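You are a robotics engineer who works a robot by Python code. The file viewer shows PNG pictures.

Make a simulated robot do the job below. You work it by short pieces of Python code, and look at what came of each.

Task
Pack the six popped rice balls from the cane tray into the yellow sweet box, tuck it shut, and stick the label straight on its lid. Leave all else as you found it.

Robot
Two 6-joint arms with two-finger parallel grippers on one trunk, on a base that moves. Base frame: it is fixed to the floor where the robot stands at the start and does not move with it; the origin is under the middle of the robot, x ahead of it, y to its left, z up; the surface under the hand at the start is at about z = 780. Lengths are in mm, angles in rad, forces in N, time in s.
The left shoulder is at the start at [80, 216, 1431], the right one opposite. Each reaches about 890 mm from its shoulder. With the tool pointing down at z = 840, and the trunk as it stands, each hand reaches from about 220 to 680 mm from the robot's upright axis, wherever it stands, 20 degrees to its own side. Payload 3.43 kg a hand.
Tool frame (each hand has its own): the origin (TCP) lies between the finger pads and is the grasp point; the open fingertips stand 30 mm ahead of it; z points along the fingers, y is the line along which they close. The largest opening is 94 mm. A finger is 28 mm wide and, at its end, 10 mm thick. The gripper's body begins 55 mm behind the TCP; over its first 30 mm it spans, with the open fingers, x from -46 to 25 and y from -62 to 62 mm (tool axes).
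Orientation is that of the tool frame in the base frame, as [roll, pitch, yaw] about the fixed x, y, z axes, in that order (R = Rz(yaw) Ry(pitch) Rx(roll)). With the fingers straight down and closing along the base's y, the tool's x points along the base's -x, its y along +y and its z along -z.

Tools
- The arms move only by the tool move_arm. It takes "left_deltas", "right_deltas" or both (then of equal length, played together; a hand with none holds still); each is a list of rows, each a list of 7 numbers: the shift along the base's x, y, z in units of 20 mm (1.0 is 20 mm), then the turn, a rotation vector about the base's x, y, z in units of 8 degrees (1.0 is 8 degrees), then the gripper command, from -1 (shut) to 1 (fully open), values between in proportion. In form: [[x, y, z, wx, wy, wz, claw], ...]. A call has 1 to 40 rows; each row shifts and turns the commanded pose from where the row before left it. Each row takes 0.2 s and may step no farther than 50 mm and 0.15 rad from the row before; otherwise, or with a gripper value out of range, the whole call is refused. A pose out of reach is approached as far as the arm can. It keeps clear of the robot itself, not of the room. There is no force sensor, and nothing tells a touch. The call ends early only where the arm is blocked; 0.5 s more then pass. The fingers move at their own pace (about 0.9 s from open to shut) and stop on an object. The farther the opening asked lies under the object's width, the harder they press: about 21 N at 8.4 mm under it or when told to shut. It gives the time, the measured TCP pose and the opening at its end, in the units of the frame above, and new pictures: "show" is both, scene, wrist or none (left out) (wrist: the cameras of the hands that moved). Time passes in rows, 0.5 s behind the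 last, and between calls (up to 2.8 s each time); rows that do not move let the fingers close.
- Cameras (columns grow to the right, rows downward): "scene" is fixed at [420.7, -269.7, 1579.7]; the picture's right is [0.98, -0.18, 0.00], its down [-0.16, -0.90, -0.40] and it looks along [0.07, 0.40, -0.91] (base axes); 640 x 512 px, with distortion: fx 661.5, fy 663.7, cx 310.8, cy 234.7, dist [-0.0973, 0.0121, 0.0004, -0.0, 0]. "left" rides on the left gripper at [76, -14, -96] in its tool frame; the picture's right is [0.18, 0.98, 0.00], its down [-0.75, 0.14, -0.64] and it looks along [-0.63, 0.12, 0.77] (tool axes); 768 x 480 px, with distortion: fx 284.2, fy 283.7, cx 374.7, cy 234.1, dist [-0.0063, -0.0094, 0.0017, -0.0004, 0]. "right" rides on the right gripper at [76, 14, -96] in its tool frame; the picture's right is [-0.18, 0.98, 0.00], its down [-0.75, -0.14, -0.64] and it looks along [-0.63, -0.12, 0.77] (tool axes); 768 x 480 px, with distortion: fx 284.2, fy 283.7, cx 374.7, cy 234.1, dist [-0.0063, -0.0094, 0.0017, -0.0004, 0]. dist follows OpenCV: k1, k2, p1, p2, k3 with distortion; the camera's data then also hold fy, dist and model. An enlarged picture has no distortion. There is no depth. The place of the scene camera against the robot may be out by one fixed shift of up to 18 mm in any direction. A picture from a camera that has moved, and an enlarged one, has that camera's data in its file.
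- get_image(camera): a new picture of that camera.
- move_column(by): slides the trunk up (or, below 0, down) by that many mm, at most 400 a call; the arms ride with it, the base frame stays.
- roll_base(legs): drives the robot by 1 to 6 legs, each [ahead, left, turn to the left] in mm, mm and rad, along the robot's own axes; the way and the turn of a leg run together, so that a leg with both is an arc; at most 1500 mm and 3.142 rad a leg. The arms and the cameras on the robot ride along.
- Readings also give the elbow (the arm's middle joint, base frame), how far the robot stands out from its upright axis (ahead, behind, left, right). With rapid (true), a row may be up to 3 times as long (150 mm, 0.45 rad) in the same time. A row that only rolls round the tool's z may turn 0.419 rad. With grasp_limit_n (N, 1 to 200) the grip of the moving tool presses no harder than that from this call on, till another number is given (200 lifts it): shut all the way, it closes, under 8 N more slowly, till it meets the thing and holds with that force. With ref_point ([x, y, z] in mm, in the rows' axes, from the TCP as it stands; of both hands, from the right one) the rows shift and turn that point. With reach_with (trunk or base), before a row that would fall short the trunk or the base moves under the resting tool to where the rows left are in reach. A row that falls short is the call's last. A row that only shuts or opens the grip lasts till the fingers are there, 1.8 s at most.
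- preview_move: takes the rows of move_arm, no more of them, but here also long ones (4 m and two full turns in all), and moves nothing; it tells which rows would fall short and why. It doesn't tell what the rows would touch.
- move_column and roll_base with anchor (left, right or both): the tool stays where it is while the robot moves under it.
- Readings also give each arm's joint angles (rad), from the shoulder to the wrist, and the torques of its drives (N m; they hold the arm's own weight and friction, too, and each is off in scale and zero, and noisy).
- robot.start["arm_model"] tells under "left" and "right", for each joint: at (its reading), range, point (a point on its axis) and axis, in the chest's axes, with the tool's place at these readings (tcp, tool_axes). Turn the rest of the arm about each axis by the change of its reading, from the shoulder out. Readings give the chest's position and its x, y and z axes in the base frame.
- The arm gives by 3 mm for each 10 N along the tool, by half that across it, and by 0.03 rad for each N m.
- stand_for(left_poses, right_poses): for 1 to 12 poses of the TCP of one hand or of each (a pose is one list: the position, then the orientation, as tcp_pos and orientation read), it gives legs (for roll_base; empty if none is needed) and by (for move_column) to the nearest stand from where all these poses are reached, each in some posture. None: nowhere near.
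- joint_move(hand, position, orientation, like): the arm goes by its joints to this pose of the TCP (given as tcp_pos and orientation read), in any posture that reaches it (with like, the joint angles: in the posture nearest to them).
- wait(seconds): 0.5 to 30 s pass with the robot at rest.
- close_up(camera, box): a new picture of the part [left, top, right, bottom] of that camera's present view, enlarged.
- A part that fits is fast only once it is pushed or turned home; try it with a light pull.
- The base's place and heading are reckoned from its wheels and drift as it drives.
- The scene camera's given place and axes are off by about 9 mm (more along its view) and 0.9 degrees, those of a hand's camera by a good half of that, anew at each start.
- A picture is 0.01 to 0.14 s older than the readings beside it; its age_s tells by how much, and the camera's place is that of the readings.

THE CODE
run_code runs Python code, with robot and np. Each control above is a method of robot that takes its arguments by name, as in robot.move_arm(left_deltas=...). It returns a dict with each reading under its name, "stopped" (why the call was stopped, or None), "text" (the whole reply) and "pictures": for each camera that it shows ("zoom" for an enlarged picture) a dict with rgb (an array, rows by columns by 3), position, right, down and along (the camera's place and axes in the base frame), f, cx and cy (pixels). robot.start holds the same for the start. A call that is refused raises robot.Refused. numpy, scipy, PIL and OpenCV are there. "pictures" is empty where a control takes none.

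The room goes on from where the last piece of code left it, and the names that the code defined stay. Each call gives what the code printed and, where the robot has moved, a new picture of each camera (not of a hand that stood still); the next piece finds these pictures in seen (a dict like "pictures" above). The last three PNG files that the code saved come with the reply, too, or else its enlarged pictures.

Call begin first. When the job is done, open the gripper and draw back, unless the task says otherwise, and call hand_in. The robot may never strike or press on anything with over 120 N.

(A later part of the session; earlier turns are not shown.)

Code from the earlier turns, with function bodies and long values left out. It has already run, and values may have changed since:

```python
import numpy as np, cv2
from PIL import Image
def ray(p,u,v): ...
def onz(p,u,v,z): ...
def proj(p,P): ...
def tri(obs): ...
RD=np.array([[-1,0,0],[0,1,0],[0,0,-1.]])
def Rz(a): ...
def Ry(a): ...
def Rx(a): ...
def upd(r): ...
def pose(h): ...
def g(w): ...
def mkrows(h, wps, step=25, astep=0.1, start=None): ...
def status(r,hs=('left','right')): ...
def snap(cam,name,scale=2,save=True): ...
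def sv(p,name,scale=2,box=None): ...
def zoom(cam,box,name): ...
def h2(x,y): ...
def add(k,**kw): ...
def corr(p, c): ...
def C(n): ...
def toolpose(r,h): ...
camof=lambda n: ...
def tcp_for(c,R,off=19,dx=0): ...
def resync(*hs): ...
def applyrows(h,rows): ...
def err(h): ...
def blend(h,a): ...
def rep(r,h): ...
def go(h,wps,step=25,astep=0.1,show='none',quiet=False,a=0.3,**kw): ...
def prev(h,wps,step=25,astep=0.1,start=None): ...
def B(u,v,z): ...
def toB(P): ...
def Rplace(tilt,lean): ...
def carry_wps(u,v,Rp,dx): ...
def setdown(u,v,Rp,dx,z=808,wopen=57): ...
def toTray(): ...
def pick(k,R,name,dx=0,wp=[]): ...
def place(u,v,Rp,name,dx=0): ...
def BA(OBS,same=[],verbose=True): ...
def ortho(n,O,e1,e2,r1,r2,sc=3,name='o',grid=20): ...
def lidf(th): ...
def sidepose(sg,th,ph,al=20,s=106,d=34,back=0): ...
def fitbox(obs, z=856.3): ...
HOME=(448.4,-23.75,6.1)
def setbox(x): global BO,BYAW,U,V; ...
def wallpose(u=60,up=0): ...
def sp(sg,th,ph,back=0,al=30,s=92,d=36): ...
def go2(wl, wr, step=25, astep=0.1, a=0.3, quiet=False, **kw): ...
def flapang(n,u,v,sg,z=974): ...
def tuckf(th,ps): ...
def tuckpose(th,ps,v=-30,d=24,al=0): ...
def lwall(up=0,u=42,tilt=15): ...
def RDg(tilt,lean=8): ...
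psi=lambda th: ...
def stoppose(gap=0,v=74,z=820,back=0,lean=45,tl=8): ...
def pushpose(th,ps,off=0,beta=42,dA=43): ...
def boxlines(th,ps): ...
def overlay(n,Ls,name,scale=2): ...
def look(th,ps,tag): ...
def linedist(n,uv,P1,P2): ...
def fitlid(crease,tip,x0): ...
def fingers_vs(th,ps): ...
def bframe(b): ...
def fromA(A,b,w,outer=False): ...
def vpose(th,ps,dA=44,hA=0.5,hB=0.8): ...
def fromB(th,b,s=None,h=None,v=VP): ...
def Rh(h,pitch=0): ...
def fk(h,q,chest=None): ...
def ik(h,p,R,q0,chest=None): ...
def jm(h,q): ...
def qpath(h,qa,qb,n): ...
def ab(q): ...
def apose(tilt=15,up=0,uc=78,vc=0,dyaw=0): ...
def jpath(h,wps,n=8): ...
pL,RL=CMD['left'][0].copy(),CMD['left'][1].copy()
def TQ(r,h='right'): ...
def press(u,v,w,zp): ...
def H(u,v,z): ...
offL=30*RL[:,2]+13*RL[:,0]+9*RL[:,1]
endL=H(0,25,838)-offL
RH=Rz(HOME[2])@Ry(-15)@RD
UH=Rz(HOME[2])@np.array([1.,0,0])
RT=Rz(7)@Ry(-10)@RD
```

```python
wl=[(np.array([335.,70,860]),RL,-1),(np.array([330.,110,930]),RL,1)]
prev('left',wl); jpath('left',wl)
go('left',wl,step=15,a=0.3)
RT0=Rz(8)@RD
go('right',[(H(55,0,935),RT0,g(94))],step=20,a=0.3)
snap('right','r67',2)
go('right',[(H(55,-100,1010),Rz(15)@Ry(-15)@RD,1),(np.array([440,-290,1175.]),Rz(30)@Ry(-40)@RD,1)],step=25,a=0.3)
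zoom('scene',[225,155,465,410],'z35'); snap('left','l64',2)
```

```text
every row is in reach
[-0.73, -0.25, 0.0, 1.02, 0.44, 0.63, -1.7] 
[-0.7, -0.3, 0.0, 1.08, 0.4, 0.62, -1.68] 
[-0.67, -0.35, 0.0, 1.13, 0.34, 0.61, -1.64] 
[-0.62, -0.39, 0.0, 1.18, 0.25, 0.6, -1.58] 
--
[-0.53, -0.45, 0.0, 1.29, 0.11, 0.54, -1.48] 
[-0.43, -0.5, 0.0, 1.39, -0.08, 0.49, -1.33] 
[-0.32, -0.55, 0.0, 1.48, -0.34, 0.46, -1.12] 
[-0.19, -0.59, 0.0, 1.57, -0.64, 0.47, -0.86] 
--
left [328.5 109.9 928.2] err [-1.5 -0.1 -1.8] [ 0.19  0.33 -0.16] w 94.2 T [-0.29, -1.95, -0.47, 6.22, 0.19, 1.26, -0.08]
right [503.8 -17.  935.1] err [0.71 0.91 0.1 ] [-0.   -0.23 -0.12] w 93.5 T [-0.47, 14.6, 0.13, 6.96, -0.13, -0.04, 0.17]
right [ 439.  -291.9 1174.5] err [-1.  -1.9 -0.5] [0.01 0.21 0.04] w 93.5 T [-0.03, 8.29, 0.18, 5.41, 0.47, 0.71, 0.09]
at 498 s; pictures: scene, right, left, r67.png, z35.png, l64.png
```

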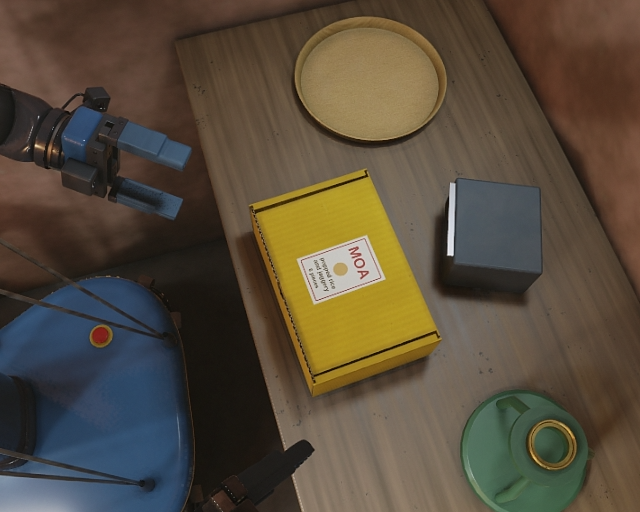

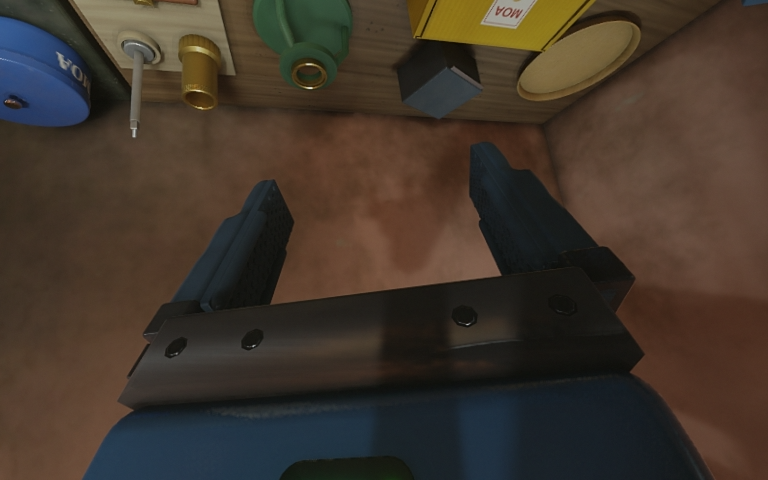

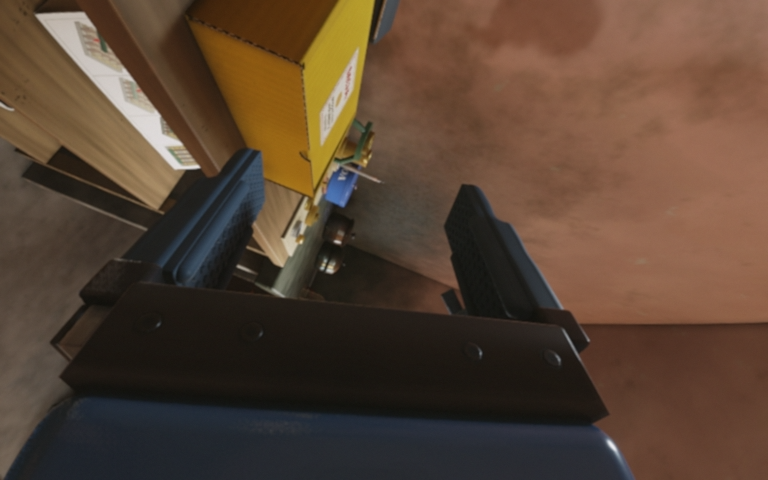

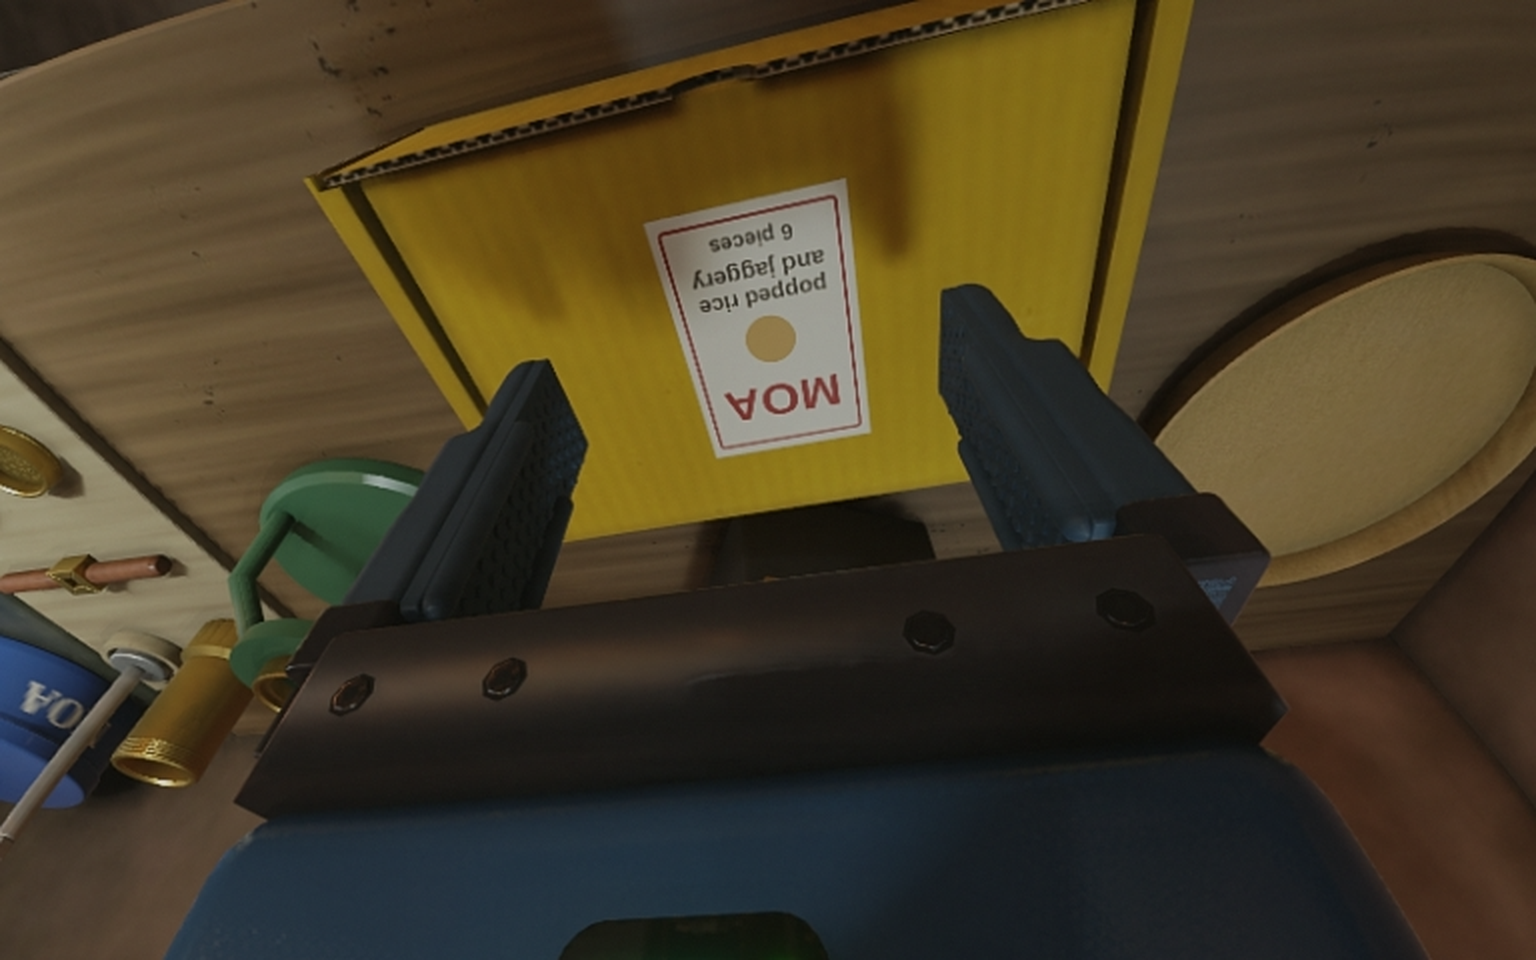

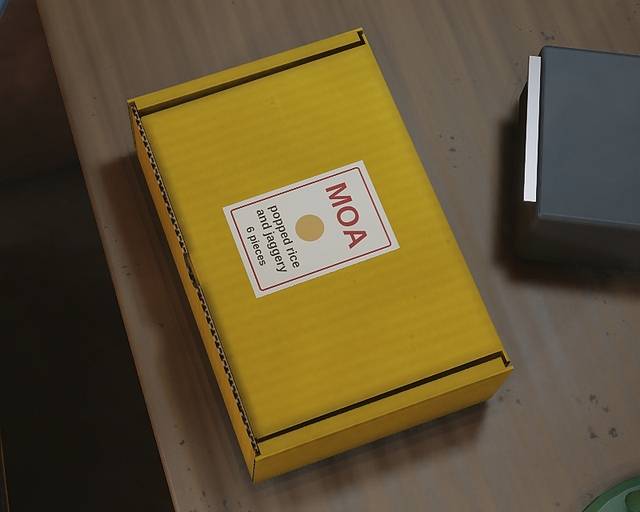

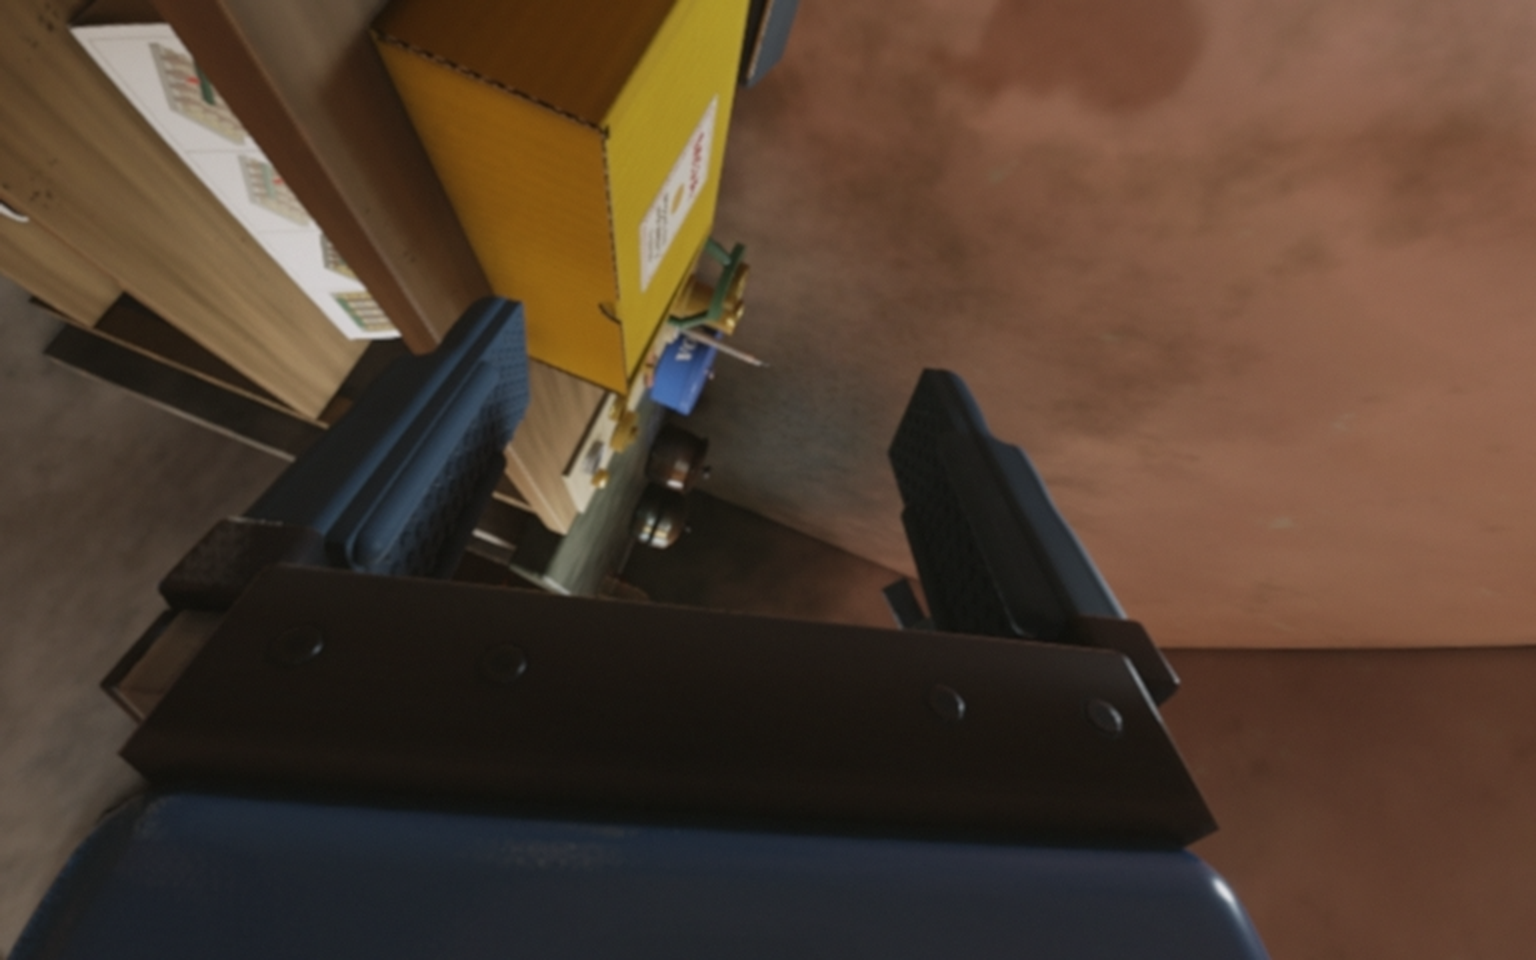

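```python
upd(robot.wait(seconds=8)); resync()
zoom('scene',[225,155,465,410],'z36')
x=fitbox([('z36',128,102,(0,117)),('z36',362,29,(154.5,117)),('z36',514,368,(154.5,-117)),('z36',254,458,(0,-117))])
O=np.array([x[0],x[1],0]); tb=lambda P: Rz(-x[2])@(P-O)
L=[tb(onz(C('z36'),u,v,855.5)) for u,v in ((223,207),(361,160),(399,247),(256,297))]
print(np.round(L,1), np.mean(L,0))
print([round(float(np.degrees(np.arctan2((L[j]-L[i])[1],(L[j]-L[i])[0]))),1) for i,j in ((0,1),(3,2),(2,1),(3,0))])
s=snap('scene','s51',save=False)
s0=robot.start['pictures']['scene']['rgb']
Image.fromarray(np.hstack([s0,s['rgb']])).save('cmp.png')
ortho('z36',O+np.array([0,0,855.5]),Rz(x[2])@np.array([0,-1.,0]),Rz(x[2])@np.array([1.,0,0]),(-135,135),(175,-20),sc=3,name='o_final',grid=0);
```

```text
box [444.97 -24.17   8.82] res [-0.58 -0.95  0.37 -0.72  1.21  0.27 -1.    1.41]
[[ 31.9  31.2 855.5]
 [121.1  32.3 855.5]
 [121.7 -27.3 855.5]
 [ 31.6 -28.2 855.5]] [ 76.59   1.99 855.5 ]
[0.8, 0.6, 90.6, 89.7]
at 506 s; pictures: scene, z36.png, cmp.png, o_final.png
```

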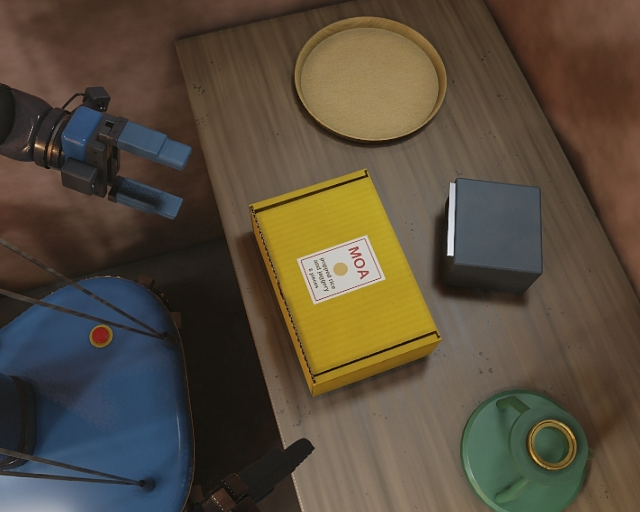

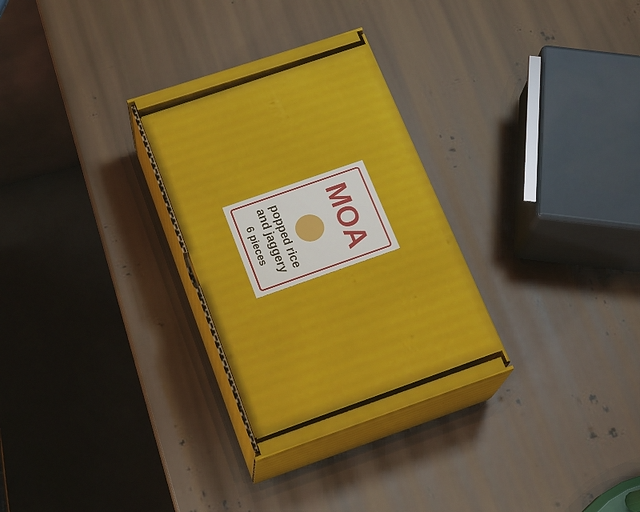

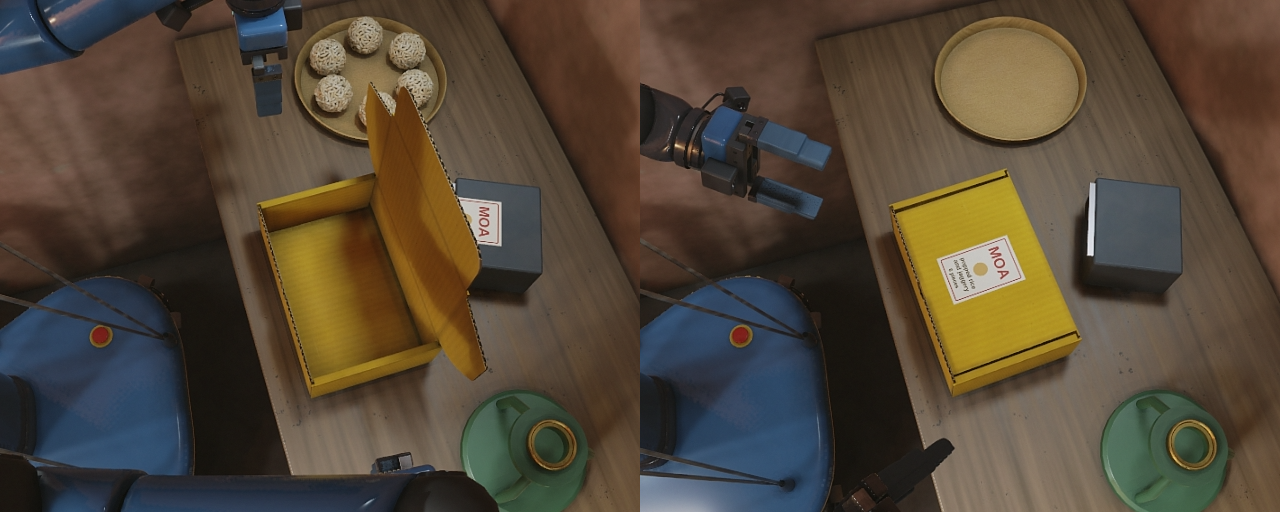

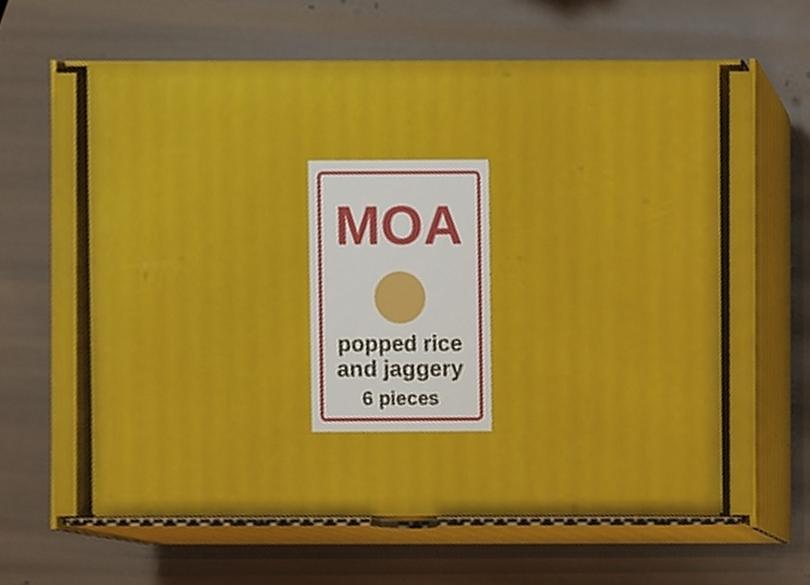

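Request:
hand_in()

```text
Handed in.
```

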